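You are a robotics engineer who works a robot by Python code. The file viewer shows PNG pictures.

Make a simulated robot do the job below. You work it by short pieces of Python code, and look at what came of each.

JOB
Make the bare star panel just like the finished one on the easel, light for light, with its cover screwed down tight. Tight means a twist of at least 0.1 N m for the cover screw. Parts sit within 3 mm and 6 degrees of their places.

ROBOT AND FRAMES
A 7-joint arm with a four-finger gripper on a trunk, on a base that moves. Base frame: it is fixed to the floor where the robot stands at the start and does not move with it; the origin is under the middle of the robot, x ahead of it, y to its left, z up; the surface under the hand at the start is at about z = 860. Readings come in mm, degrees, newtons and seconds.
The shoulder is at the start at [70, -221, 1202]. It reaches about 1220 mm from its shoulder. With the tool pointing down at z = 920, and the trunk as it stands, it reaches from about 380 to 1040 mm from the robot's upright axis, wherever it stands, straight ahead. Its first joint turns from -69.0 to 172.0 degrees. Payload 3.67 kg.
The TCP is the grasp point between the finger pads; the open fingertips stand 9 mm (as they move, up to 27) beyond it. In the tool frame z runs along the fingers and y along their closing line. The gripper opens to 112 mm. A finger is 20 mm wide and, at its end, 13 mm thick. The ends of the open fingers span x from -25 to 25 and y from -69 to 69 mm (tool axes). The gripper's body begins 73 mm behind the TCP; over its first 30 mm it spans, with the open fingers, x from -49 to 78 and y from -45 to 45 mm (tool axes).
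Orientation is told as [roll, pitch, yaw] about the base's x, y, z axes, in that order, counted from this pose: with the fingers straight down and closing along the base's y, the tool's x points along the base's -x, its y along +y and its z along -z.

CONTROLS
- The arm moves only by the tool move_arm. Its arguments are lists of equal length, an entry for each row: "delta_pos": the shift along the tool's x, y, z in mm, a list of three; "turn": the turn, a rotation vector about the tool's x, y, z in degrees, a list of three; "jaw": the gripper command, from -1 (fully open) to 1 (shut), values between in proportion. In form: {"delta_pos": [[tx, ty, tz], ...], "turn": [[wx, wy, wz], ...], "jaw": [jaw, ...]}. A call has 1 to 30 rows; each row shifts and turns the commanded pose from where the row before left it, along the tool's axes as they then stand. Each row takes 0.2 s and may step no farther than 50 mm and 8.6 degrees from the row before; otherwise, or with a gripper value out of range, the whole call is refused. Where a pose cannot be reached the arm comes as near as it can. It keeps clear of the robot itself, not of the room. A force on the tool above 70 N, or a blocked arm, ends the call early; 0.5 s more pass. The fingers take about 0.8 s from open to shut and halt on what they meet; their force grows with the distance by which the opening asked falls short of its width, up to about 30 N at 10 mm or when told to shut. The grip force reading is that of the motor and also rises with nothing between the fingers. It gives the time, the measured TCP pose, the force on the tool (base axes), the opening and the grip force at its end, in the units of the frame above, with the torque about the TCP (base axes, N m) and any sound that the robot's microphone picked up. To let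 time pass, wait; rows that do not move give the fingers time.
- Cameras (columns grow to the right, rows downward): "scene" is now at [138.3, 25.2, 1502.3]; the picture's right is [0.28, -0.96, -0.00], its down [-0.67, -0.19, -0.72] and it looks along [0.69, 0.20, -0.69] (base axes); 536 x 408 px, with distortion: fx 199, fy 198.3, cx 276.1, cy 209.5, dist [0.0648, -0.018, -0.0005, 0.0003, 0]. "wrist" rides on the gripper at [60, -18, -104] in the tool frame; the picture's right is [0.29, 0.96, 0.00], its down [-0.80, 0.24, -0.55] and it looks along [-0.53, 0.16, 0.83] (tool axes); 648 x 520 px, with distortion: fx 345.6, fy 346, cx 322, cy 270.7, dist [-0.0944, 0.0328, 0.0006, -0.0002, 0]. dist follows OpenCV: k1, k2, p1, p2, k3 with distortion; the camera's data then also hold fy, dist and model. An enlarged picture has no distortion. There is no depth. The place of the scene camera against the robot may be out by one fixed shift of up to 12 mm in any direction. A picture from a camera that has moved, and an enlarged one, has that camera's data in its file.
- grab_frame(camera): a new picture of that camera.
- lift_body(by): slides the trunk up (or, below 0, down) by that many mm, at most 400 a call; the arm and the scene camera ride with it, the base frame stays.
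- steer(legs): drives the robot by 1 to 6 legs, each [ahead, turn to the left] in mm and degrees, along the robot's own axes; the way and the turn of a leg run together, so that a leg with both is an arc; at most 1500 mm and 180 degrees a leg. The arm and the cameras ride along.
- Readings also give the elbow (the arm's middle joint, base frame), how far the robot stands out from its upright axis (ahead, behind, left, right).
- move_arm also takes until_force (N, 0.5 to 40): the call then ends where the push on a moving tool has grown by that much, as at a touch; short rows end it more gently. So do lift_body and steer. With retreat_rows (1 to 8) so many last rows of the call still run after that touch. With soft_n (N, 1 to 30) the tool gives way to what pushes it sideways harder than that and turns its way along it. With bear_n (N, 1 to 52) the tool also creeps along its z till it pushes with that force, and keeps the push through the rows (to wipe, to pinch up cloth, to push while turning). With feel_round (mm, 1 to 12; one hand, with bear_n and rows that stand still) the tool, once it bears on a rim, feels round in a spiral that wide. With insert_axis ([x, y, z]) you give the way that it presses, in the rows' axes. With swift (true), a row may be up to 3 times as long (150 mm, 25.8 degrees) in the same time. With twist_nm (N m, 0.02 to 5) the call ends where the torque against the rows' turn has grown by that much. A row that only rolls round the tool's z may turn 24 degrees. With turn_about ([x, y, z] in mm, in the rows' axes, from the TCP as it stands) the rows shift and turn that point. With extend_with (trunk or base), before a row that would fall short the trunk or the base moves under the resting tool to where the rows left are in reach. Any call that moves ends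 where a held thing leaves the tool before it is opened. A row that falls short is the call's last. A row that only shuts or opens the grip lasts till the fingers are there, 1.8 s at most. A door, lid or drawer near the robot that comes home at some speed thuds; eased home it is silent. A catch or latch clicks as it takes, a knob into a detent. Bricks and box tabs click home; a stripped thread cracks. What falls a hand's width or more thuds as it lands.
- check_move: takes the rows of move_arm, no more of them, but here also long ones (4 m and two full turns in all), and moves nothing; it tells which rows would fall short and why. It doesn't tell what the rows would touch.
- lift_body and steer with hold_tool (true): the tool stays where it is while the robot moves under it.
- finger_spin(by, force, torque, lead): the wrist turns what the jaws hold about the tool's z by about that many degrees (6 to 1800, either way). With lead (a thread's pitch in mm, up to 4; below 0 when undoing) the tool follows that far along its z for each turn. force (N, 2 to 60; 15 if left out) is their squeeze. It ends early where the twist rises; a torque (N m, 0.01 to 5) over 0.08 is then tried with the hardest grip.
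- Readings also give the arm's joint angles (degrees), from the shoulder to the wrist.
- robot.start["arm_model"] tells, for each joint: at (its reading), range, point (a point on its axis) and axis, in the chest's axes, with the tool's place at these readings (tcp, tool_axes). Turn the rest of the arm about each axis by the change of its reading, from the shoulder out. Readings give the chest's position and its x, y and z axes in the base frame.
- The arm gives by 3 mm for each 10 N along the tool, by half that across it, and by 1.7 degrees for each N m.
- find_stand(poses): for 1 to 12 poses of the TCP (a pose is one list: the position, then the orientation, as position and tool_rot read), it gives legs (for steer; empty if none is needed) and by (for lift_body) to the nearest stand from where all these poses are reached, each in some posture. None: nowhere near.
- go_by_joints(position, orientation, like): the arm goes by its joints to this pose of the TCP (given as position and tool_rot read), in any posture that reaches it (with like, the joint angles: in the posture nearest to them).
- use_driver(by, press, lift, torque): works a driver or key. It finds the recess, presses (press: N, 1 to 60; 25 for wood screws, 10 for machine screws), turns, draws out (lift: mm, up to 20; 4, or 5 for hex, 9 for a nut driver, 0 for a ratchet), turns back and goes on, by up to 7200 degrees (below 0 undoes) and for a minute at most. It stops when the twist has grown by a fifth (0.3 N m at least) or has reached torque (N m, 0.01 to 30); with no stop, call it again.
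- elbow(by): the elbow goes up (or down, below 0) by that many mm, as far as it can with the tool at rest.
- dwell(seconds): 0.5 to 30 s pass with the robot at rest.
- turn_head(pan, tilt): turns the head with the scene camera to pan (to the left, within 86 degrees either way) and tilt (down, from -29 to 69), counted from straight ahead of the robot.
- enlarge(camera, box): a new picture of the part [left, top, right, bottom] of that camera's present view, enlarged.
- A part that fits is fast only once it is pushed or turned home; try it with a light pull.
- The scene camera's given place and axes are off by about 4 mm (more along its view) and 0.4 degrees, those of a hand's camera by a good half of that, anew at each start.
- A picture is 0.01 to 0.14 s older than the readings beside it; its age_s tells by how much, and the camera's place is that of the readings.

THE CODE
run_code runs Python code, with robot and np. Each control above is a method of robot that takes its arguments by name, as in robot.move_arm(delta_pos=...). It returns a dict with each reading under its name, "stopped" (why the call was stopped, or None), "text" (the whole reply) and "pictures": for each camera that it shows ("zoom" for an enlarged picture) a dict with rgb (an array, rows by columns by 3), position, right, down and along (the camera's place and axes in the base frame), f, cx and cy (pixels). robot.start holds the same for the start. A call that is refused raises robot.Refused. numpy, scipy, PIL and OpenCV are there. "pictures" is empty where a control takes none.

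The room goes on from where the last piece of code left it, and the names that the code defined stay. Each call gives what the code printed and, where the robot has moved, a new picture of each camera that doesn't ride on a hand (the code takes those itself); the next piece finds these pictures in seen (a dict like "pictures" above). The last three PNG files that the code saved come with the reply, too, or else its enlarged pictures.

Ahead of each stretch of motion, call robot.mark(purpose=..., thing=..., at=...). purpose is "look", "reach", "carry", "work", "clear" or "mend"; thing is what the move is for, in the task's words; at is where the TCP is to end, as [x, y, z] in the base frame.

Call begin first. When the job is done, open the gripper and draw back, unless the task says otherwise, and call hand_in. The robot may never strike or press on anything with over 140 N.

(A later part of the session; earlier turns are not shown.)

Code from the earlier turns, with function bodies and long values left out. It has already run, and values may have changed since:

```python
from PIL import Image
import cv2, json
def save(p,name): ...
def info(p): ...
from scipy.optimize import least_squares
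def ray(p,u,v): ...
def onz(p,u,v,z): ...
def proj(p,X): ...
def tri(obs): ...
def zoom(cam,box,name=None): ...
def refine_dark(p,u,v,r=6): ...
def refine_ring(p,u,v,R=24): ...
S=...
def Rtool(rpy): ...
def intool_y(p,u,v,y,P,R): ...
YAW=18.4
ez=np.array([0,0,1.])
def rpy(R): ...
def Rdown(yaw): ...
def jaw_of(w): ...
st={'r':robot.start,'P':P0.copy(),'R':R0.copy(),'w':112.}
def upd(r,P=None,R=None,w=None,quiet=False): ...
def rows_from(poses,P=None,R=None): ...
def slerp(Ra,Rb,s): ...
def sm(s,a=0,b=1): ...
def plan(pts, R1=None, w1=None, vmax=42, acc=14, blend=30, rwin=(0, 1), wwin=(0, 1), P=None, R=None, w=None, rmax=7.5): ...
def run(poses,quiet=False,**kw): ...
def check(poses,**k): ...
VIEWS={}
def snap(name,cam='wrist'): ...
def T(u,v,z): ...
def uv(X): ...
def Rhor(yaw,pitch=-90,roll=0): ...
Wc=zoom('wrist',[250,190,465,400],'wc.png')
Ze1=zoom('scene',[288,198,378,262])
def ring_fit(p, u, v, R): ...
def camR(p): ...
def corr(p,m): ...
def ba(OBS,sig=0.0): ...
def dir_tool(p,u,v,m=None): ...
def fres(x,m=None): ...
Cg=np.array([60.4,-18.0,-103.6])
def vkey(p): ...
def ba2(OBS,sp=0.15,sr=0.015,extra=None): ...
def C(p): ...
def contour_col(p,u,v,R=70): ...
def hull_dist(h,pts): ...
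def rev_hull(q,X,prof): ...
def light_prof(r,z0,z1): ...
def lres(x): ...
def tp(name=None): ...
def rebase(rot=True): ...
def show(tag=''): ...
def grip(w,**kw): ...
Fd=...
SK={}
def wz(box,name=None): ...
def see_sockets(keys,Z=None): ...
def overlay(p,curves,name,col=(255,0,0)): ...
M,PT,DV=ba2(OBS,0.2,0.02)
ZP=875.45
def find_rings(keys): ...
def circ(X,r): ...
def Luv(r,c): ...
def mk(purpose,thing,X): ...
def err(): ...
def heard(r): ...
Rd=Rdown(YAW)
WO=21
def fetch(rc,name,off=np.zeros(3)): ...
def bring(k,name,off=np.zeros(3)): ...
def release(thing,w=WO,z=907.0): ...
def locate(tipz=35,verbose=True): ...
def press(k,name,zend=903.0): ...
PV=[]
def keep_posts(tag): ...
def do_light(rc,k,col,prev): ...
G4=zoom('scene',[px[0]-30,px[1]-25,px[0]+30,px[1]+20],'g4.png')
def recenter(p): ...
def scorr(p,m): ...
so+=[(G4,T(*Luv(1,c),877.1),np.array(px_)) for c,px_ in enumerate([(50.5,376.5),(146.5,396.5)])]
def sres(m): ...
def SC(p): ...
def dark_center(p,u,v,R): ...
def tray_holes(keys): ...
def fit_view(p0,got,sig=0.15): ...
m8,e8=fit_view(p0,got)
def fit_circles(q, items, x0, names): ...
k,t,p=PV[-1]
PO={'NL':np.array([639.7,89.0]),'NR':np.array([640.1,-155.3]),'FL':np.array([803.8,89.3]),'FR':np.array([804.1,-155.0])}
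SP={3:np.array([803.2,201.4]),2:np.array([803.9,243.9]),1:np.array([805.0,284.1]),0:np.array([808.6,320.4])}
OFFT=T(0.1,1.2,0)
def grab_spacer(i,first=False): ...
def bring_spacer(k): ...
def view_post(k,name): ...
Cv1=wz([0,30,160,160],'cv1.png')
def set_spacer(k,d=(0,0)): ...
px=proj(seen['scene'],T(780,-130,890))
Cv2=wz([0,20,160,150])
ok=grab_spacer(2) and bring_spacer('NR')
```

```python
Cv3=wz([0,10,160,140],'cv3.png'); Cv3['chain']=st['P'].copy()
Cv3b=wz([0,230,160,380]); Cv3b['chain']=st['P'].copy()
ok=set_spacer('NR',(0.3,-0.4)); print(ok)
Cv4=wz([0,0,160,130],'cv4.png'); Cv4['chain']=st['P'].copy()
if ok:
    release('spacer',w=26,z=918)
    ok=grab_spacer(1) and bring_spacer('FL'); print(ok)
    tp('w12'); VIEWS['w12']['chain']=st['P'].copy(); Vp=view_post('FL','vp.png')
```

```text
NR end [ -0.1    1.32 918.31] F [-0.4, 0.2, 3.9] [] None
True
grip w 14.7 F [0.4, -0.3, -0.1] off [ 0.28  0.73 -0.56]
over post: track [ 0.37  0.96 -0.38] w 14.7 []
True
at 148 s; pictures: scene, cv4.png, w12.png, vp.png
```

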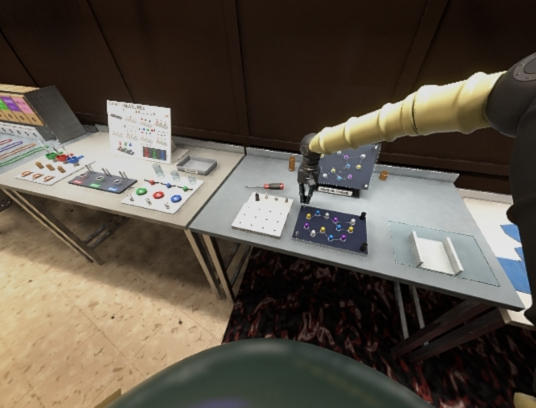

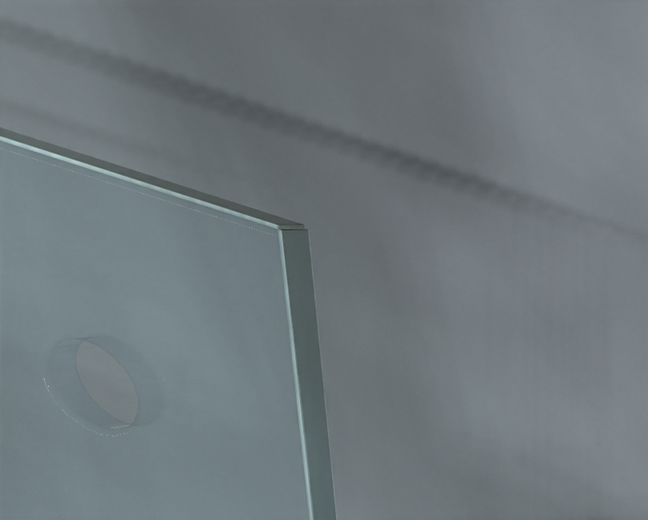

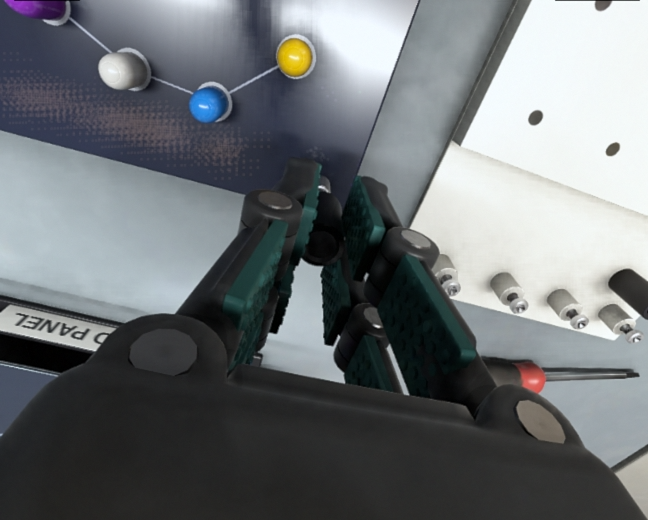

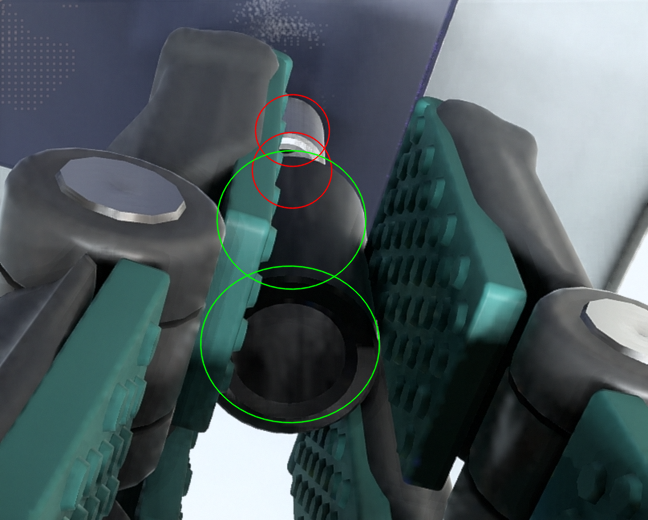

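```python
Sc1=wz([425,235,648,400],'sc1.png'); Sc1['chain']=st['P'].copy()
p0,got=tray_holes([(2,3),(2,2),(2,1),(1,3)]); m12,e12=fit_view(p0,got)
ok=set_spacer('FL',(0.0,-0.5)); print(ok)
if ok:
    release('spacer',w=26,z=918)
    ok=grab_spacer(0) and bring_spacer('NL'); print(ok)
    tp('w13'); VIEWS['w13']['chain']=st['P'].copy(); Vp=view_post('NL','vp.png')
```

```text
n 1 read-chain [ 0.58  0.88 -0.38] seen-chain [0.35 1.15 0.25] rms 0.6
FL end [  1.37   1.11 918.98] F [0.0, 0.3, 3.9] [] None
True
time_s: 153.7
position: [664.0, 563.4, 918.5]
tool_rot: [0.7, -1.4, 18.4]
wrist_force: [-4.7, 9.4, 24.1]
torque: [0.55, -0.36, 0.29]
gripper_width: 24.8
grasp_force: 6.8
joint angles: [105.7, -17.2, 50.4, 55.9, -50.2, -64.3, 58.6]
elbow: [532.1, 131.5, 1312.9]
joints allow a turn about the tool's z of: [120.0, -230.0]
trunk travel left (down, up): [-650.0, 190.0]
robot x, y, heading: [2.1, -1.9, 18.3]
stands out: [865.0, 280.0, 390.0, 305.0]
chest position: [-0.9, -0.5, 1206.3]
chest axes: [[0.9497, 0.3132, 0.0015], [-0.3132, 0.9497, 0.0], [-0.0014, -0.0005, 1.0]]
head pan, tilt: [16.1, 43.9]
False
at 154 s; pictures: scene, sc1.png, w13.png, vp.png
```

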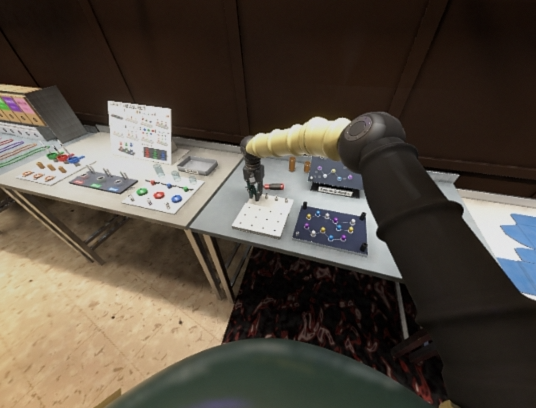

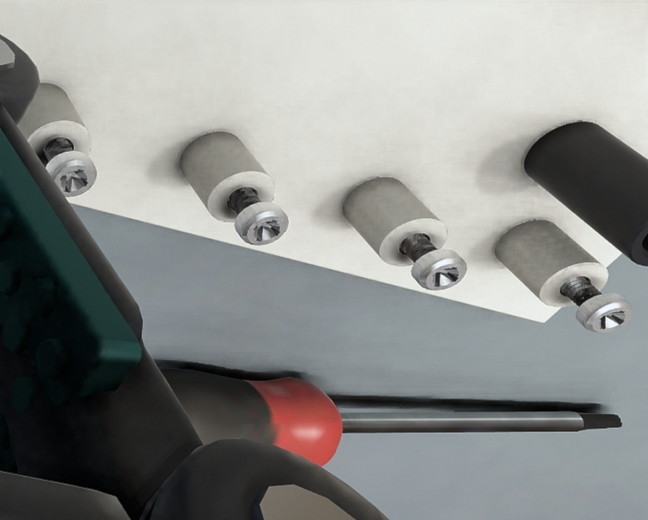

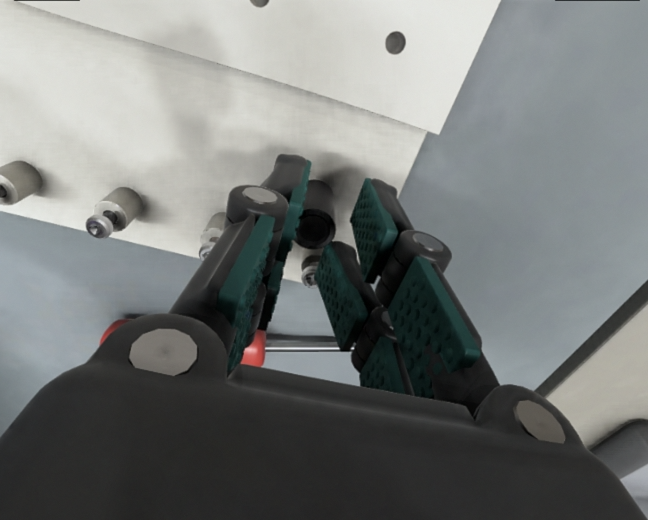

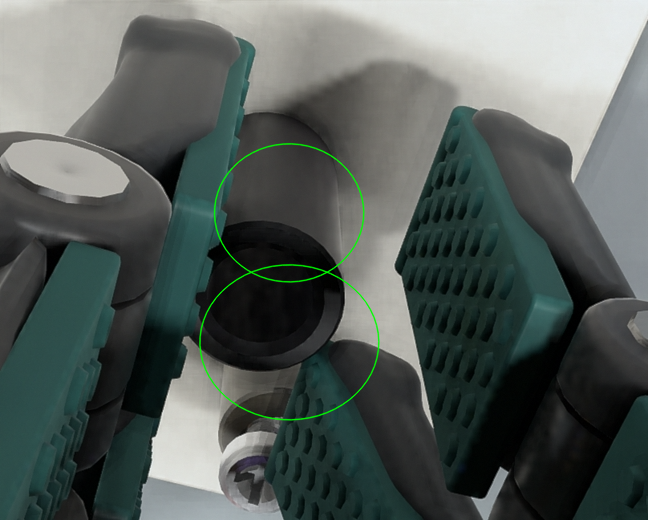

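```python
g=SP[0]; R27=Rdown(YAW+27)
mk('mend','spacer',T(*g,930))
p=st['P'].copy()
poses=[(p+[0,0,7],Rd,WO),(p+[0,0,15],Rd,WO),(p+[0,0,20],Rdown(YAW+4),WO),(p+[0,0,22.5],Rdown(YAW+11),WO),(p+[0,0,22.5],Rdown(YAW+18),WO),(p+[0,0,22.5],Rdown(YAW+24),WO),(p+[0,0,22.5],R27,WO)]
r=run(poses); show()
tp('w14'); Vp=wz([260,150,390,310]); Vp['chain']=st['P'].copy(); q=recenter(Vp)
overlay(Vp,[proj(q,circ(T(*g,896.7),9.45)),proj(q,circ(T(*g,864.2),9.45)),proj(q,circ(T(836.8,334.2,891.3),5.25))],'vp.png')
px=proj(seen['scene'],T(810,290,890)); G4b=zoom('scene',[px[0]-30,px[1]-25,px[0]+30,px[1]+20],'g4.png')
```

```text
t 154.8 pos [666.5, 560.7, 925.5] rot [0.2, -0.8, 18.4] F [0.3, 0.5, 0.5] T [0.01, -0.01, 0.02] w 20.7 g 0.0 stop stopped in row 4: the held thing left the tool; the commanded pose is now the measured one | cmd [666.5 560.7 925.5]
time_s: 154.8
position: [666.5, 560.7, 925.5]
tool_rot: [0.2, -0.8, 18.4]
wrist_force: [0.3, 0.5, 0.5]
torque: [0.01, -0.01, 0.02]
gripper_width: 20.7
grasp_force: 0.0
joint angles: [106.4, -17.1, 50.3, 56.1, -49.4, -65.1, 58.1]
elbow: [532.0, 129.9, 1317.3]
joints allow a turn about the tool's z of: [120.0, -230.0]
trunk travel left (down, up): [-650.0, 190.0]
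robot x, y, heading: [2.1, -1.9, 18.2]
stands out: [868.0, 280.0, 389.0, 305.0]
chest position: [0.7, 0.0, 1205.6]
chest axes: [[0.9501, 0.3121, -0.0002], [-0.3121, 0.9501, -0.0002], [0.0001, 0.0002, 1.0]]
head pan, tilt: [16.1, 43.9]
stopped in row 4: the held thing left the tool; the commanded pose is now the measured one
 true [809.56 322.21 923.29] rpy [ 0.23 -0.67 18.66] cmd [809.41 321.65 925.5 ]
at 155 s; pictures: scene, w14.png, vp.png, g4.png
```

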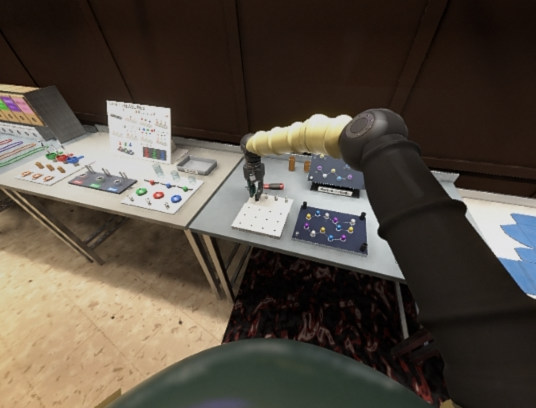

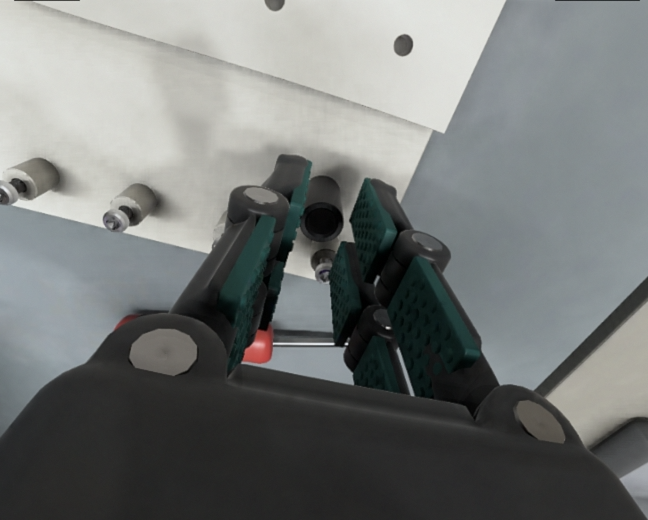

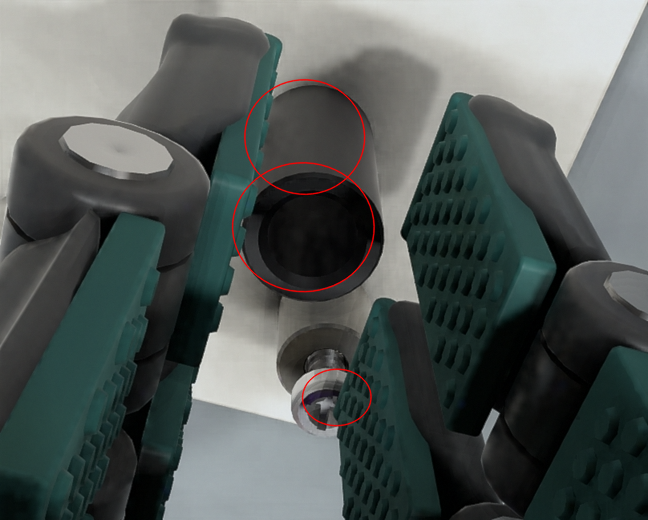

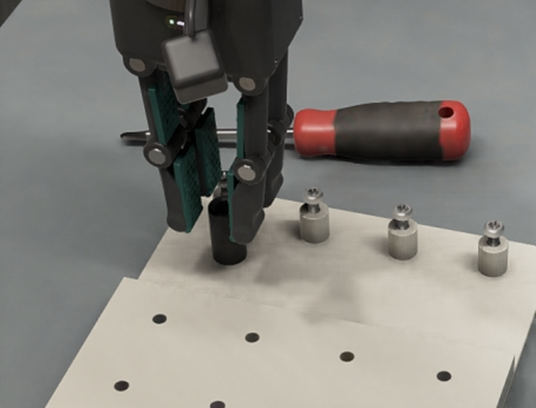

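```python
def reanchor():
    Pt,Rt=tp(); Pm=np.array(st['r']['position']); Rm=Rtool(st['r']['tool_rot'])
    st['P']=(Pt+Pm)/2; st['R']=slerp(Rt,Rm,0.5)
reanchor()
p0,got=tray_holes([(2,0),(2,1)]); m14,e14=fit_view(p0,got)
q=corr(Vp,m14)
x=fit_circles(q,[([(243,235),(383,236),(313,301),(313,172),(362,283),(265,187)],lambda x:(x[0],x[1],896.7,x[2]))],[808,320,9],'u v r'.split())
print('screw',uv(onz(q,325,408,891.5)))
st['P']=st['P']+e14-OFFT*np.array([1,1,0])
g=x[:2]; SP[0]=g; print(uv(st['P']),g)
top=T(*g,926)-OFFT; tgt=T(*g,908.5)-OFFT
poses=[(st['P']+(top-st['P'])*f,slerp(st['R'],R27,f2),WO) for f,f2 in ((0.4,0.15),(0.8,0.42),(1,0.69),(1,0.92))]+[(top-[0,0,3],R27,WO),(top-[0,0,9],R27,WO),(top-[0,0,14],R27,WO),(tgt,R27,WO)]
mk('mend','spacer',tgt); r=run(poses,until_force=6); show()
if not r['stopped']:
    r=grip(0); tp('w15')
```

```text
n 1 read-chain [ 0.05  0.22 -1.06] seen-chain [-0.6   0.86 -0.31] rms 0.66
{'u': 808.46, 'v': 322.93, 'r': 9.44} max 0.17
screw [837.69 333.86 891.5 ]
[808.81 321.53 924.13] [808.46 322.93]
t 157.2 pos [665.7, 559.8, 908.5] rot [0.2, 0.0, 45.6] F [0.7, -0.1, 0.5] T [-0.04, -0.01, -0.02] w 20.7 g 0.2 stop None | cmd [665.47 560.44 908.5 ]
 true [809.58 320.92 907.9 ] rpy [ 0.25 -0.02 45.72] cmd [808.36 321.73 908.5 ]
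t 157.8 pos [667.4, 559.8, 909.2] rot [0.2, 0.0, 45.4] F [1.5, -1.4, -0.5] T [-0.05, -0.03, -0.05] w 16.3 g 29.7 stop None | cmd [665.47 560.44 908.5 ]
at 158 s; pictures: scene, w15.png
```

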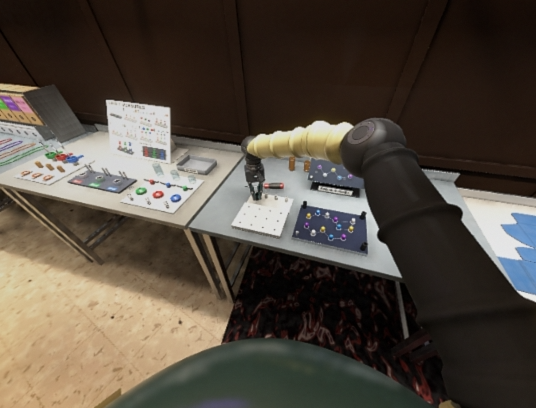

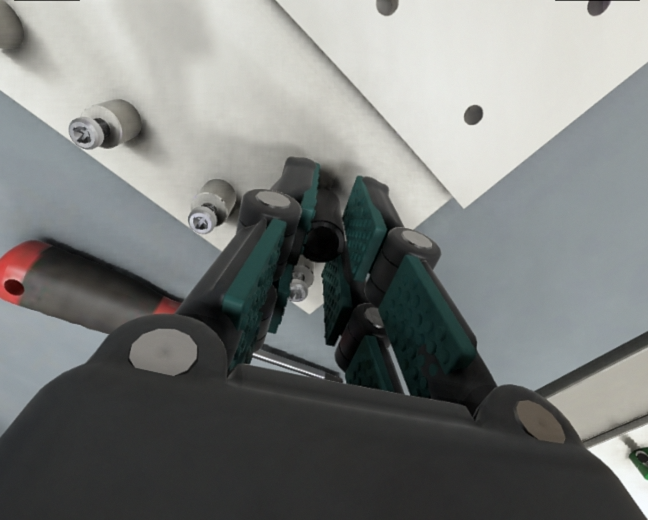

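```python
Sc2=wz([55,85,165,165],'sc2.png'); Sc3=wz([160,165,260,245]); Dr1=wz([0,225,200,345],'dr1.png')
for p in (Sc2,Sc3,Dr1): p['chain']=st['P']+OFFT
p0,got=tray_holes([(2,0),(2,1)]); m15,e15=fit_view(p0,got)
st['R']=Rtool([0.22,0,45.55])
g=PO['NL']; p0=uv(st['P']); tgt=T(*g,953)
poses=plan([T(p0[0],p0[1],974),T(*g,974),tgt],Rd,0,vmax=45,acc=10,blend=16,rwin=(0.25,0.9)); print(check(poses))
mk('carry','spacer',T(*g,920)); r=run(poses); show()
tp('w16'); Vp=view_post('NL','vp.png')
```

```text
n 1 read-chain [ 0.79 -0.79 -0.25] seen-chain [0.28 0.64 0.26] rms 0.68
every row is in reach
t 160.9 pos [578.7, 287.2, 952.9] rot [-0.5, 0.1, 18.2] F [-0.7, -0.2, -0.3] T [-0.01, 0.0, -0.01] w 14.8 g 29.8 stop None | cmd [578.9  286.37 953.  ]
 true [639.47  89.7  952.9 ] rpy [-0.37  0.08 18.3 ] cmd [639.7  89.  953. ]
at 161 s; pictures: scene, dr1.png, w16.png, vp.png
```

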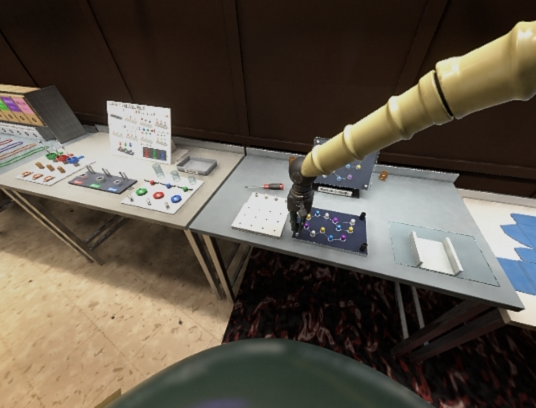

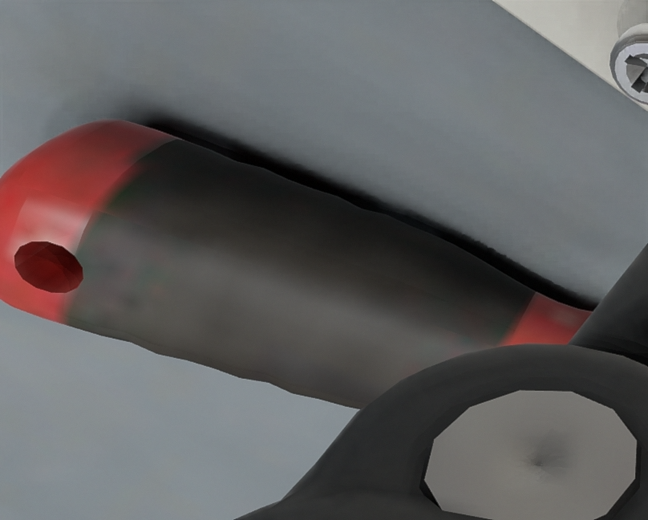

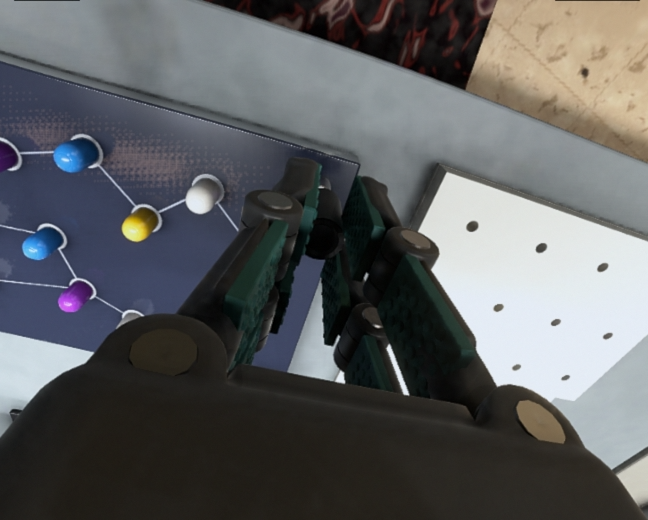

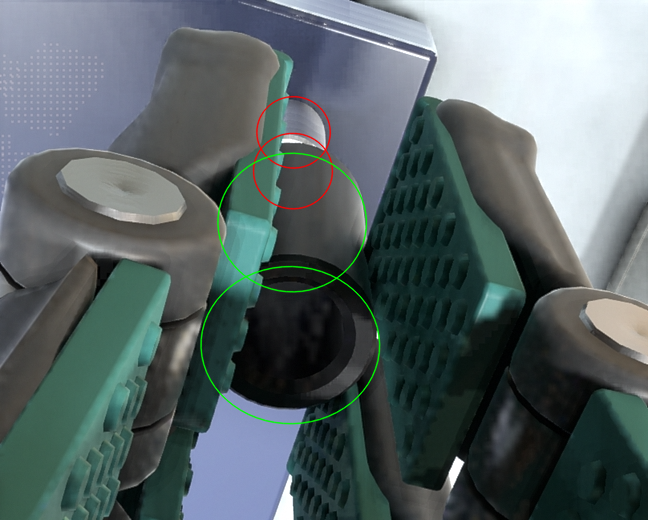

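```python
st['R']=Rtool([-0.3,0.05,18.3])
g=PO['NL']+np.array([0,-0.5]); zs=[949,944,939,934,929,924.5,921.5,921.5]
mk('carry','spacer',T(*g,922)); r=run([(T(*g,z),Rd,0) for z in zs],until_force=10); show()
Vp=view_post('NL','vp.png')
for nm,o in {'farL top':[(Cv1,490,459),(Cv3b,0,0)],'nearL top':[(Cv4,280,230)]}.items(): pass
save(Cv3,'cv3.png'); Zd2=zoom('scene',[384,212,508,296],'zd2.png')
```

```text
t 162.6 pos [578.9, 286.3, 923.6] rot [0.1, -0.2, 18.2] F [-0.2, -0.6, 3.9] T [-0.07, 0.04, 0.0] w 14.8 g 29.9 stop None | cmd [579.06 285.9  921.5 ]
 true [639.5   89.82 922.33] rpy [ 0.19 -0.26 18.27] cmd [639.7  88.5 921.5]
at 163 s; pictures: scene, vp.png, cv3.png, zd2.png
```

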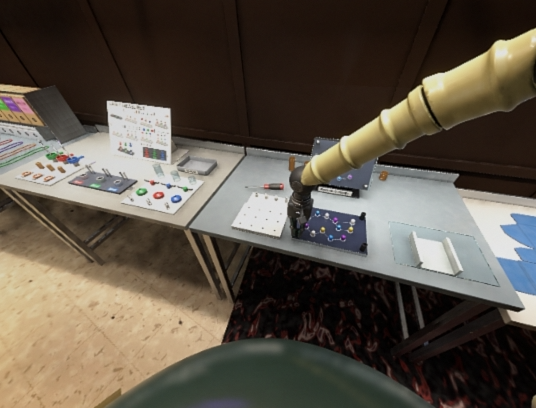

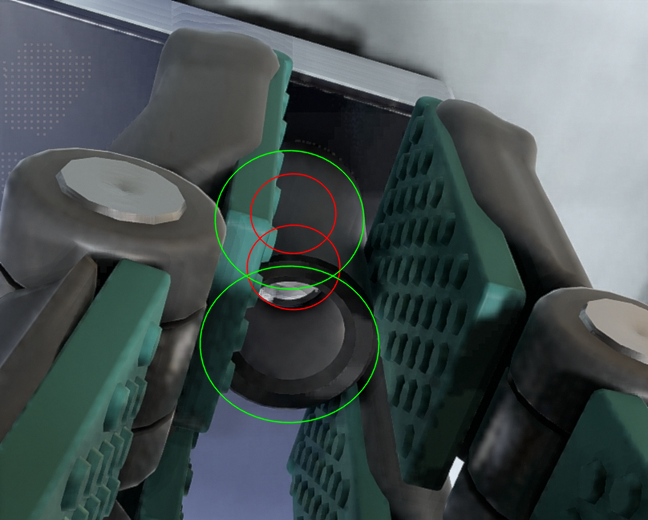

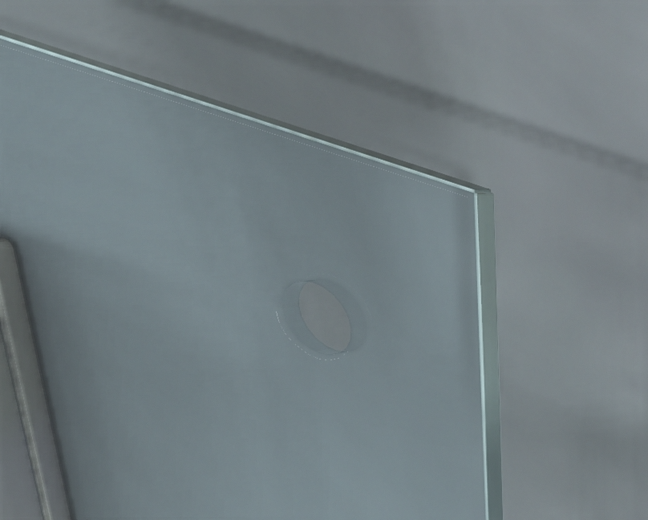

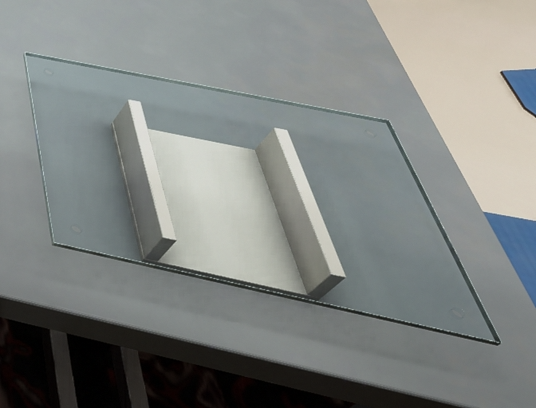

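```python
def mix(p):
    q=C(p); q['position']=q['position']+0.7*(p['chain']-p['P']); return q
# scene correction at this stand: a shift only, from tray holes and sockets
so2=[o for o in so if o[0] is G4]+[o for o in so if o[0] is Ze1]
def sres(m): return np.concatenate([(proj(scorr(p,m),X)-c)/p['f']*900/0.3 for p,X,c in so2]+[m[:3]/7,m[3:]/0.4])
s=least_squares(sres,np.zeros(6),loss='cauchy',f_scale=3); MS=s.x; print(MS,np.round(s.fun[:-6].reshape(-1,2)*0.3,1).tolist())
X,e=tri([(mix(Cv3),475,192),(mix(Cv4),279,230)]); print('nearL (wrist only)',uv(X),e)
X,e=tri([(mix(Cv3),475,192),(mix(Cv4),279,230),(SC(Zd2),54,243)]); print('nearL',uv(X),e)
X,e=tri([(mix(Cv3),492,190),(mix(Cv4),305,226)]); print('nearL bottom',uv(X),e)
X,e=tri([(mix(Cv1),490,459),(SC(Zd2),24,53)]); print('farL',uv(X),e)
X,e=tri([(mix(Cv1),318,256),(mix(Cv2),94,318)]); print('hole farL',uv(X),e)
X,e=tri([(mix(Cv3),313,320),(mix(Cv4),91,386)]); print('hole nearL',uv(X),e)
for z in (888,892,896):
    print(z,'wrist',uv(onz(mix(Cv3),475,192,z)),uv(onz(mix(Cv1),490,459,z)),'scene',[uv(onz(SC(Zd2),*c,z))[:2] for c in [(54,243),(24,53),(389,120),(500,343)]])
print('rails',[uv(onz(SC(Zd2),*c,888))[:2] for c in [(162,238),(176,240),(128,100),(141,102),(331,275),(346,278),(275,128),(288,130)]])
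print('rest base',[uv(onz(SC(Zd2),*c,860))[:2] for c in [(143,262),(318,299)]])
print('table edge',[uv(onz(SC(Zd2),*c,860))[:2] for c in [(0,296),(440,405)]],[uv(onz(C(VIEWS['w11']),*c,860))[:2] for c in [(210,3),(647,166)]])
```

```text
[ 0.63 -3.08 -0.42 -0.3   0.07 -0.35] [[-11.5, -0.2], [-11.5, 0.0], [-11.7, 0.3], [-11.8, 0.4], [-11.7, 0.2], [-11.8, 0.5], [0.1, -0.8], [0.3, -0.2], [0.3, -0.4], [0.1, 0.1], [0.0, 0.4], [-11.7, 1.7], [-0.2, 1.1], [0.4, -0.6], [0.0, -1.0], [-0.1, -0.5], [-0.2, -0.4], [-11.7, 2.0]]
nearL (wrist only) [ 604.19 -256.62  891.71] [0.07, 0.07]
nearL [ 604.08 -257.97  896.61] [3.41, 3.78, 7.18]
nearL bottom [ 603.96 -256.62  887.95] [0.01, 0.01]
farL [ 804.37 -258.5   896.76] [5.46, 5.46]
hole farL [ 785.71 -271.39  895.4 ] [0.11, 0.11]
hole nearL [ 623.55 -276.37  890.19] [0.04, 0.04]
888 wrist [ 604.72 -258.48  888.  ] [ 806.69 -256.71  888.  ] scene [array([ 614.35, -269.93]), array([ 816.75, -268.7 ]), array([ 821.37, -558.87]), array([ 616.49, -558.9 ])]
892 wrist [ 604.08 -256.49  892.  ] [ 805.15 -254.75  892.  ] scene [array([ 611.28, -268.03]), array([ 812.37, -266.8 ]), array([ 816.95, -555.09]), array([ 613.4 , -555.13])]
896 wrist [ 603.45 -254.51  896.  ] [ 803.62 -252.79  896.  ] scene [array([ 608.2 , -266.13]), array([ 807.98, -264.9 ]), array([ 812.54, -551.31]), array([ 610.31, -551.35])]
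rails [array([ 641.97, -349.46]), array([ 643.05, -359.33]), array([ 783.01, -349.43]), array([ 783.72, -359.83]), array([ 642.78, -462.87]), array([ 643.11, -472.68]), array([ 784.5 , -463.04]), array([ 785.19, -472.95])]
rest base [array([ 637.24, -347.75]), array([ 640.16, -468.83])]
table edge [array([ 575.67, -238.24]), array([ 573.94, -524.58])] [array([ 573.62, -230.4 ]), array([572.3 ,  32.48])]
at 163 s; pictures: none, as the robot has not moved
```

```python
so2=[o for o in so if o[0] is G4]+[(Zd2,T(604.2,-256.6,891.8),np.array([54,243.])),(Zd2,T(805.2,-254.9,891.8),np.array([24,53.]))]
s=least_squares(sres,np.zeros(6)); MS=s.x
for k in S:
    X=T(*SK[k],ZP); c=proj(SC(Ze1),X); c=refine_ring(Ze1,*c,R=18); so2.append((Ze1,X,np.array(c)))
s=least_squares(sres,MS,loss='soft_l1'); MS=s.x; print(MS,np.round(s.fun[:-6].reshape(-1,2)*0.3,1).tolist())
Zh=[zoom('scene',b) for b in ([388,252,418,275],[384,216,414,239],[460,230,490,253],[478,272,508,295])]
Image.fromarray(np.vstack([np.hstack([Zh[1]['rgb'],Zh[2]['rgb']]),np.hstack([Zh[0]['rgb'],Zh[3]['rgb']])])).save('o.png')
print([uv(onz(SC(Zd2),*c,891.8))[:2] for c in [(54,243),(24,53),(389,120),(500,343)]])
print('holes',[uv(onz(SC(Zd2),*c,890))[:2] for c in [(75,229),(48,72),(371,133),(458,312)]])
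print('rails',[uv(onz(SC(Zd2),*c,888))[:2] for c in [(162,238),(176,240),(128,100),(141,102),(331,275),(346,278),(275,128),(288,130)]])
print('rest base',[uv(onz(SC(Zd2),*c,860))[:2] for c in [(143,262),(318,299)]])
print('table edge',[uv(onz(SC(Zd2),*c,860))[:2] for c in [(0,296),(440,405)]])
```

```text
[-5.8   4.22 -1.71  0.15 -0.25 -0.21] [[0.1, -0.0], [0.1, 0.0], [-0.1, 0.0], [-0.3, -0.0], [0.2, 0.1], [0.1, 0.1], [0.8, 1.4], [-0.0, 1.0], [-0.0, -0.1], [-0.2, -0.1], [-0.2, -0.2], [0.3, 0.1], [-0.1, -0.1], [-0.2, -0.2], [-0.3, -0.3], [0.1, 0.0], [0.1, 0.1], [0.0, -0.0], [0.0, -0.0], [-0.1, -0.1]]
[array([ 605.34, -256.17]), array([ 806.61, -255.06]), array([ 809.47, -540.26]), array([ 606.45, -539.62])]
holes [array([ 624.16, -273.82]), array([ 789.96, -273.8 ]), array([ 791.52, -522.44]), array([ 626.41, -523.4 ])]
rails [array([ 635.57, -336.67]), array([ 636.61, -346.43]), array([ 776.54, -336.83]), array([ 777.2 , -347.12]), array([ 635.95, -448.67]), array([ 636.24, -458.34]), array([ 777.4 , -449.17]), array([ 778.04, -458.96])]
rest base [array([ 631.17, -334.87]), array([ 633.66, -454.5 ])]
table edge [array([ 570.06, -226.39]), array([ 567.53, -509.29])]
at 163 s; pictures: o.png
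```

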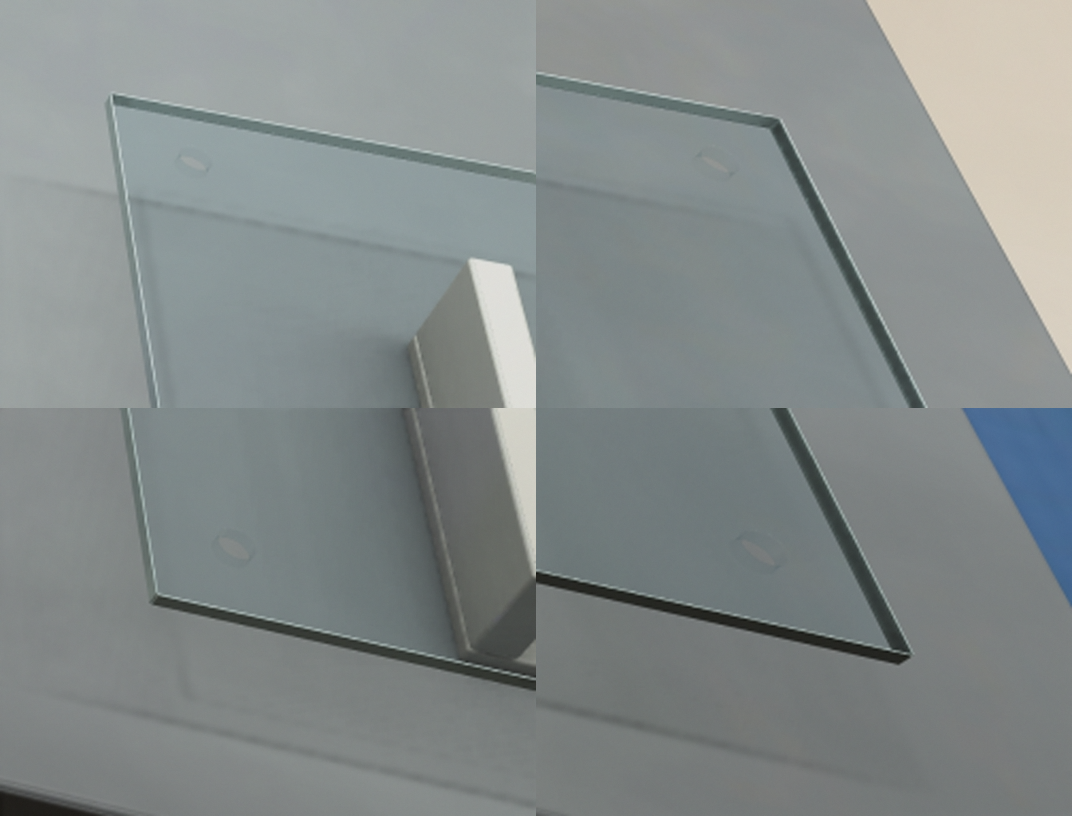

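```python
CT=Cg+M[:3]
def onx(p,u,v,x):
    d=dir_tool(p,u,v); return CT+d*(x-CT[0])/d[0]
print('Fd, opening 10.1')
for nm,c in {'R pad tip':(372,85),'R back tip':(388,86),'R back1':(440,102),'R back2':(447,128),'R back3':(480,205),'R cap centre':(511,232),'R cap l':(473,222),'R cap r':(548,243),'R knuckle out':(565,258),'R knuckle in':(440,215),'R pad rear':(412,202),
            'L pad tip':(316,68),'L back tip':(243,48),'L back2':(229,92),'L back3':(203,125),'L cap':(214,152),'L knuckle out':(138,150),'L knuckle in':(279,172),'L pad rear':(308,175)}.items():
    print(nm,onx(Fd,*c,25))
print('w4 full');W4=VIEWS['w4']
for nm,c in {'R link out':(490,385),'R base cap':(539,421),'L base cap':(163,352),'L link out':(185,310),'L link out2':(245,238),'R link out2':(435,265)}.items(): print(nm,onx(W4,*c,25),onx(W4,*c,30))
```

```text
Fd, opening 10.1
R pad tip [25.    4.66 24.96]
R back tip [25.    7.69 27.14]
R back1 [25.   17.13 27.  ]
R back2 [25.   16.37 14.21]
R back3 [ 25.    16.6  -12.97]
R cap centre [ 25.    19.62 -18.73]
R cap l [ 25.    14.49 -18.91]
R cap r [ 25.    24.61 -18.93]
R knuckle out [ 25.    26.04 -21.96]
R knuckle in [ 25.    10.04 -19.56]
R pad rear [ 25.     6.6  -18.04]
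L pad tip [25.   -5.09 24.99]
L back tip [ 25.   -17.39  23.87]
L back2 [ 25.   -17.94   1.73]
L back3 [ 25.   -20.07 -12.51]
L cap [ 25.   -18.02 -19.57]
L knuckle out [ 25.  -26.  -24.6]
L knuckle in [ 25.   -10.21 -20.1 ]
L pad rear [ 25.    -6.67 -18.65]
w4 full
R link out [ 25.    22.79 -69.98] [ 30.    17.28 -74.9 ]
R base cap [ 25.    29.61 -75.81] [ 30.    23.19 -79.95]
L base cap [ 25.   -28.66 -76.18] [ 30.   -27.3  -80.27]
L link out [ 25.   -28.51 -67.69] [ 30.   -27.17 -72.92]
L link out2 [ 25.   -24.04 -42.71] [ 30.   -23.3  -51.26]
R link out2 [ 25.    23.69 -31.7 ] [ 30.    18.06 -41.73]
at 163 s; pictures: none, as the robot has not moved
```

```python
save(Sc2,'sc2.png'); save(Sc3,'sc3.png')
q1=corr(Sc1,m12)
for c in [(73,180),(265,231),(443,277),(607,318)]: print(uv(onz(q1,*c,891.5)))
```

```text
[838.66 184.77 891.5 ]
[838.86 235.89 891.5 ]
[838.7  286.76 891.5 ]
[838.14 336.69 891.5 ]
at 163 s; pictures: sc2.png, sc3.png
```

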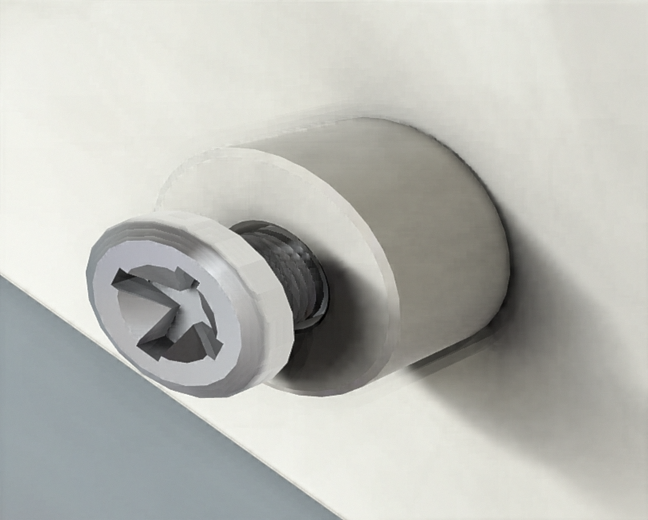

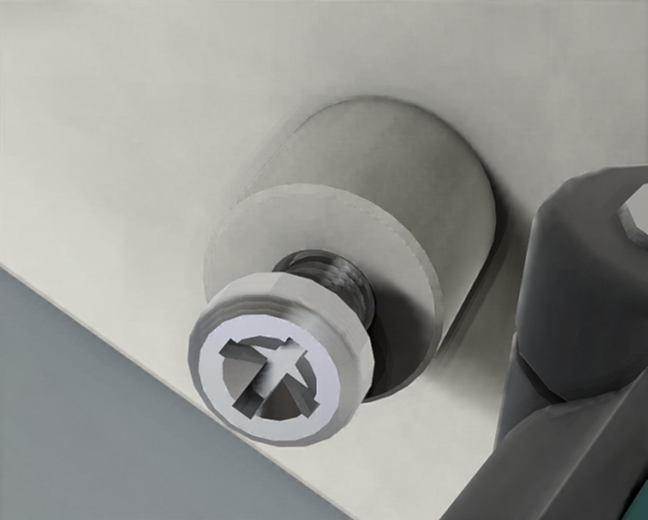

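```python
q2=corr(Sc2,m15); q3=corr(Sc3,m15)
print(tri([(q2,166,312),(q1,265,231),(C(Wc),201,409)]),uv(tri([(q2,166,312),(q1,265,231),(C(Wc),201,409)])[0]))
X,e=tri([(q3,270,381),(q1,443,277),(C(Wc),278,425)]); print(uv(X),e)
ZT=892.5
fit_circles(q3,[([(199,365),(258,314),(341,385),(290,440),(225,420),(320,340)],lambda x:(x[0],x[1],ZT,x[2])),
               ([(188,360),(300,446),(215,415),(350,420),(260,442)],lambda x:(x[0],x[1],x[3],x[4])),
               ([(278,272),(340,298),(373,365),(225,288)],lambda x:(x[0],x[1],x[5],x[4])),
               ([(204,265),(240,202),(300,184),(400,225),(442,310),(405,385)],lambda x:(x[6],x[7],x[8],x[9])),
               ([(372,96),(460,135),(495,215),(320,110)],lambda x:(x[6],x[7],864.2,x[9])),
               ([(274,268),(315,250),(360,272),(376,305)],lambda x:(x[6],x[7],x[8],x[10]))],[836,284,4,891,5.5,888,836,284,880,8,3.4],'u v rtop z1 rhead z0 hu hv zhold rhold rhole'.split())
fit_circles(q2,[([(93,280),(140,239),(241,330),(200,385),(125,355),(205,268)],lambda x:(x[0],x[1],ZT,x[2])),
               ([(87,275),(200,398),(115,350),(250,385)],lambda x:(x[0],x[1],x[3],x[4])),
               ([(175,211),(250,245),(293,320),(280,370)],lambda x:(x[0],x[1],x[5],x[4])),
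               ([(160,195),(230,147),(340,195),(400,310),(330,396)],lambda x:(x[6],x[7],x[8],x[9])),
               ([(370,117),(460,165),(510,265),(490,325)],lambda x:(x[6],x[7],864.2,x[9])),
               ([(230,227),(260,221),(315,260),(327,305)],lambda x:(x[6],x[7],x[8],x[10]))],[836,234,4,891,5.5,888,836,234,880,8,3.4],'u v rtop z1 rhead z0 hu hv zhold rhold rhole'.split())
```

```text
(array([720.52, 485.9 , 892.95]), [0.22, 0.88, 0.93]) [837.06 233.63 892.95]
[837.1  284.04 892.87] [0.2, 0.77, 0.82]
{'u': 837.29, 'v': 283.78, 'rtop': 4.41, 'z1': 891.45, 'rhead': 5.38, 'z0': 888.37, 'hu': 836.35, 'hv': 283.64, 'zhold': 881.75, 'rhold': 7.86, 'rhole': 3.45} max 0.1
{'u': 837.51, 'v': 233.38, 'rtop': 4.4, 'z1': 891.5, 'rhead': 5.4, 'z0': 888.37, 'hu': 836.93, 'hv': 233.73, 'zhold': 881.18, 'rhold': 8.02, 'rhole': 3.49} max 0.23
at 163 s; pictures: none, as the robot has not moved
```

```python
CY=YAW+0.3
RH=Rhor(CY,-90,90); cv=-398.2
p0=uv(st['P'])
pre=T(560,cv,891.7)
poses=plan([T(p0[0],p0[1],985),T(575,-250,1010),T(548,cv,960),pre],RH,12.5,P=st['P']+[0,0,0.5],w=26,vmax=42,acc=10,blend=70,rwin=(0.14,0.85),wwin=(0.3,0.8))
print(len(poses),check(poses[:30]))
# clearance of the hand's outline over the table and the panel along the path
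body=np.array([[x,y,z] for x in (-49,78) for y in (-45,45) for z in (-73,-150)]+[[x,y,z] for x in (-25,25) for y,z in ((-26,27),(26,27),(-36,-19),(36,-19))]+[[x,y,z] for x in (45,85) for y in (-40,5) for z in (-95,-145)]+[[x,y,-220] for x in (-45,45) for y in (-45,45)])
for P_,R_,w_ in poses:
    Q=np.array([uv(P_+R_@b) for b in body]); m=Q[:,0]>565
    print(uv(P_),rpy(R_).round(0),'lowest over table',Q[m][:,2].min().round(0) if m.any() else None)
nxt=[(T(602.5,cv,891.7),RH,12.5),(T(602.5,cv,935),RH,0),(T(620,-33,940),RH,0),(T(620,-33,910),RH,0),(T(575,-33,910),RH,12)]
print(check(poses[3::4]+[poses[-1]]+nxt))
```

```text
29 would fall short: row 15, 16, 17, 18, 19, 20, 21, 27 (row 15: joint 4 at its end (1 is at the shoulder); short by 18.0 mm and 6.0 degrees; another posture of the arm reaches the last pose; with extend_with the robot looks for a place from which the rows are in reach)
[639.7   88.5  925.42] [ 0.  0. 18.] lowest over table 898.0
[639.7   88.5  934.53] [ 0.  0. 18.] lowest over table 908.0
[639.37  86.77 949.2 ] [ 0.  0. 18.] lowest over table 922.0
[637.64  77.71 967.29] [ 0.  0. 18.] lowest over table 940.0
[634.03  58.86 981.21] [ 2. -2. 17.] lowest over table 953.0
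[629.74  36.38 987.97] [ 4. -4. 14.] lowest over table 957.0
[625.27  13.03 990.57] [ 7. -6. 11.] lowest over table 958.0
[620.79 -10.41 992.31] [11. -9.  8.] lowest over table 957.0
[616.31 -33.85 994.04] [ 15. -11.   3.] lowest over table 957.0
[611.83 -57.3  995.77] [ 20. -14.  -1.] lowest over table 957.0
[607.35 -80.74 997.5 ] [ 25. -16.  -6.] lowest over table 957.0
[ 602.87 -104.18  999.23] [ 31. -18. -12.] lowest over table 957.0
[ 598.39 -127.62 1000.96] [ 37. -19. -18.] lowest over table 958.0
[ 593.91 -151.06 1002.69] [ 43. -19. -24.] lowest over table 959.0
[ 589.43 -174.5  1004.42] [ 49. -19. -30.] lowest over table 961.0
[ 584.95 -197.97 1005.73] [ 55. -19. -37.] lowest over table 963.0
[ 580.5  -221.48 1005.55] [ 61. -17. -43.] lowest over table 964.0
[ 576.1  -244.92 1003.7 ] [ 67. -15. -48.] lowest over table 964.0
[ 571.76 -268.19 1000.25] [ 72. -13. -53.] lowest over table 962.0
[ 567.52 -291.17  995.12] [ 76. -11. -58.] lowest over table 959.0
[ 563.38 -313.77  988.46] [ 80.  -8. -62.] lowest over table 955.0
[ 559.33 -336.09  980.85] [ 84.  -6. -65.] lowest over table 950.0
[ 555.82 -357.67  971.2 ] [ 86.  -3. -68.] lowest over table 942.0
[ 553.65 -376.85  957.17] [ 89.  -1. -70.] lowest over table 930.0
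[ 553.62 -390.93  937.99] [ 90.  -0. -71.] lowest over table 912.0
[ 555.54 -397.1   918.62] [ 90.  -0. -71.] lowest over table 893.0
[ 557.83 -398.2   904.05] [ 90.  -0. -71.] lowest over table 878.0
[ 559.41 -398.2   895.07] [ 90.  -0. -71.] lowest over table 869.0
[ 560.  -398.2  891.7] [ 90.  -0. -71.] lowest over table 866.0
would fall short: row 4, 5, 6, 7, 8, 9, 10, 11, 12, 13 (row 4: joint 4 at its end (1 is at the shoulder); short by 42.0 mm and 13.0 degrees; another posture of the arm reaches the last pose; with extend_with the robot looks for a place from which the rows are in reach)
at 163 s; pictures: scene
```

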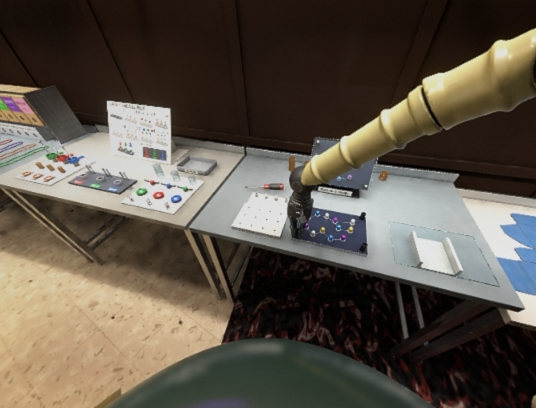

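```python
SH=T(70,-221,1202)
def wd(poses): return [round(float(np.linalg.norm(P_-221.5*R_[:,2]-SH))) for P_,R_,_ in poses]
def lowest(poses):
    out=[]
    for P_,R_,w_ in poses:
        Q=np.array([uv(P_+R_@b) for b in body]); m=Q[:,0]>565
        out.append(int(Q[m][:,2].min()) if m.any() else 0)
    return out
for mid,mid2,rw in [((650,-250,975),(585,cv,955),(0.14,0.8)),((660,-270,975),(590,cv,950),(0.14,0.75)),((640,-250,972),(575,cv,950),(0.12,0.7))]:
    poses=plan([T(p0[0],p0[1],980),T(*mid),T(*mid2),T(555,cv,925),pre],RH,12.5,P=st['P']+[0,0,0.5],w=26,vmax=42,acc=10,blend=60,rwin=rw,wwin=(0.3,0.8))
    print(len(poses),check(poses[:30])); print(wd(poses)); print(lowest(poses)); print(check(poses[3::3]+[poses[-1]]+nxt))
```

```text
31 would fall short: row 19, 20, 21, 22, 23, 24, 25, 27, 28, 29 (row 19: joint 3, 5 at its end (1 is at the shoulder); short by 21.0 mm and 7.0 degrees; another posture of the arm reaches the last pose; with extend_with the robot looks for a place from which the rows are in reach)
[651, 650, 648, 644, 629, 609, 587, 565, 542, 520, 498, 478, 460, 444, 432, 423, 417, 413, 411, 410, 410, 411, 413, 416, 419, 421, 422, 429, 439, 445, 447]
[898, 906, 920, 937, 947, 949, 946, 944, 941, 939, 937, 935, 933, 932, 932, 932, 933, 934, 934, 935, 933, 930, 927, 924, 920, 922, 908, 891, 877, 868, 865]
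would fall short: row 6, 7, 8, 9, 10, 11, 12, 13, 14, 15, 16 (row 6: joint 3, 5 at its end (1 is at the shoulder); short by 21.0 mm and 7.0 degrees; another posture of the arm reaches the last pose; with extend_with the robot looks for a place from which the rows are in reach)
33 every row is in reach
[651, 650, 649, 645, 634, 615, 595, 573, 551, 529, 507, 486, 468, 452, 438, 429, 422, 419, 419, 420, 421, 423, 424, 425, 426, 426, 426, 426, 425, 431, 439, 445, 447]
[897, 905, 918, 935, 946, 949, 947, 944, 942, 939, 937, 935, 934, 933, 933, 933, 934, 935, 936, 937, 937, 934, 930, 927, 924, 920, 915, 917, 905, 889, 876, 868, 865]
would fall short: row 6, 7, 8, 9, 10, 11, 12, 13, 14, 15, 16 (row 6: joint 3, 5 at its end (1 is at the shoulder); short by 17.0 mm and 6.0 degrees; another posture of the arm reaches the last pose; with extend_with the robot looks for a place from which the rows are in reach)
35 every row is in reach
[651, 650, 649, 646, 631, 611, 589, 566, 542, 519, 496, 474, 454, 437, 423, 412, 405, 401, 400, 401, 403, 406, 408, 411, 411, 411, 412, 413, 416, 419, 422, 431, 440, 445, 447]
[897, 905, 916, 932, 943, 947, 946, 943, 940, 938, 935, 934, 932, 931, 931, 931, 932, 933, 935, 936, 935, 933, 931, 929, 926, 924, 921, 918, 924, 917, 903, 887, 875, 868, 865]
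every row is in reach
at 163 s; pictures: scene
```

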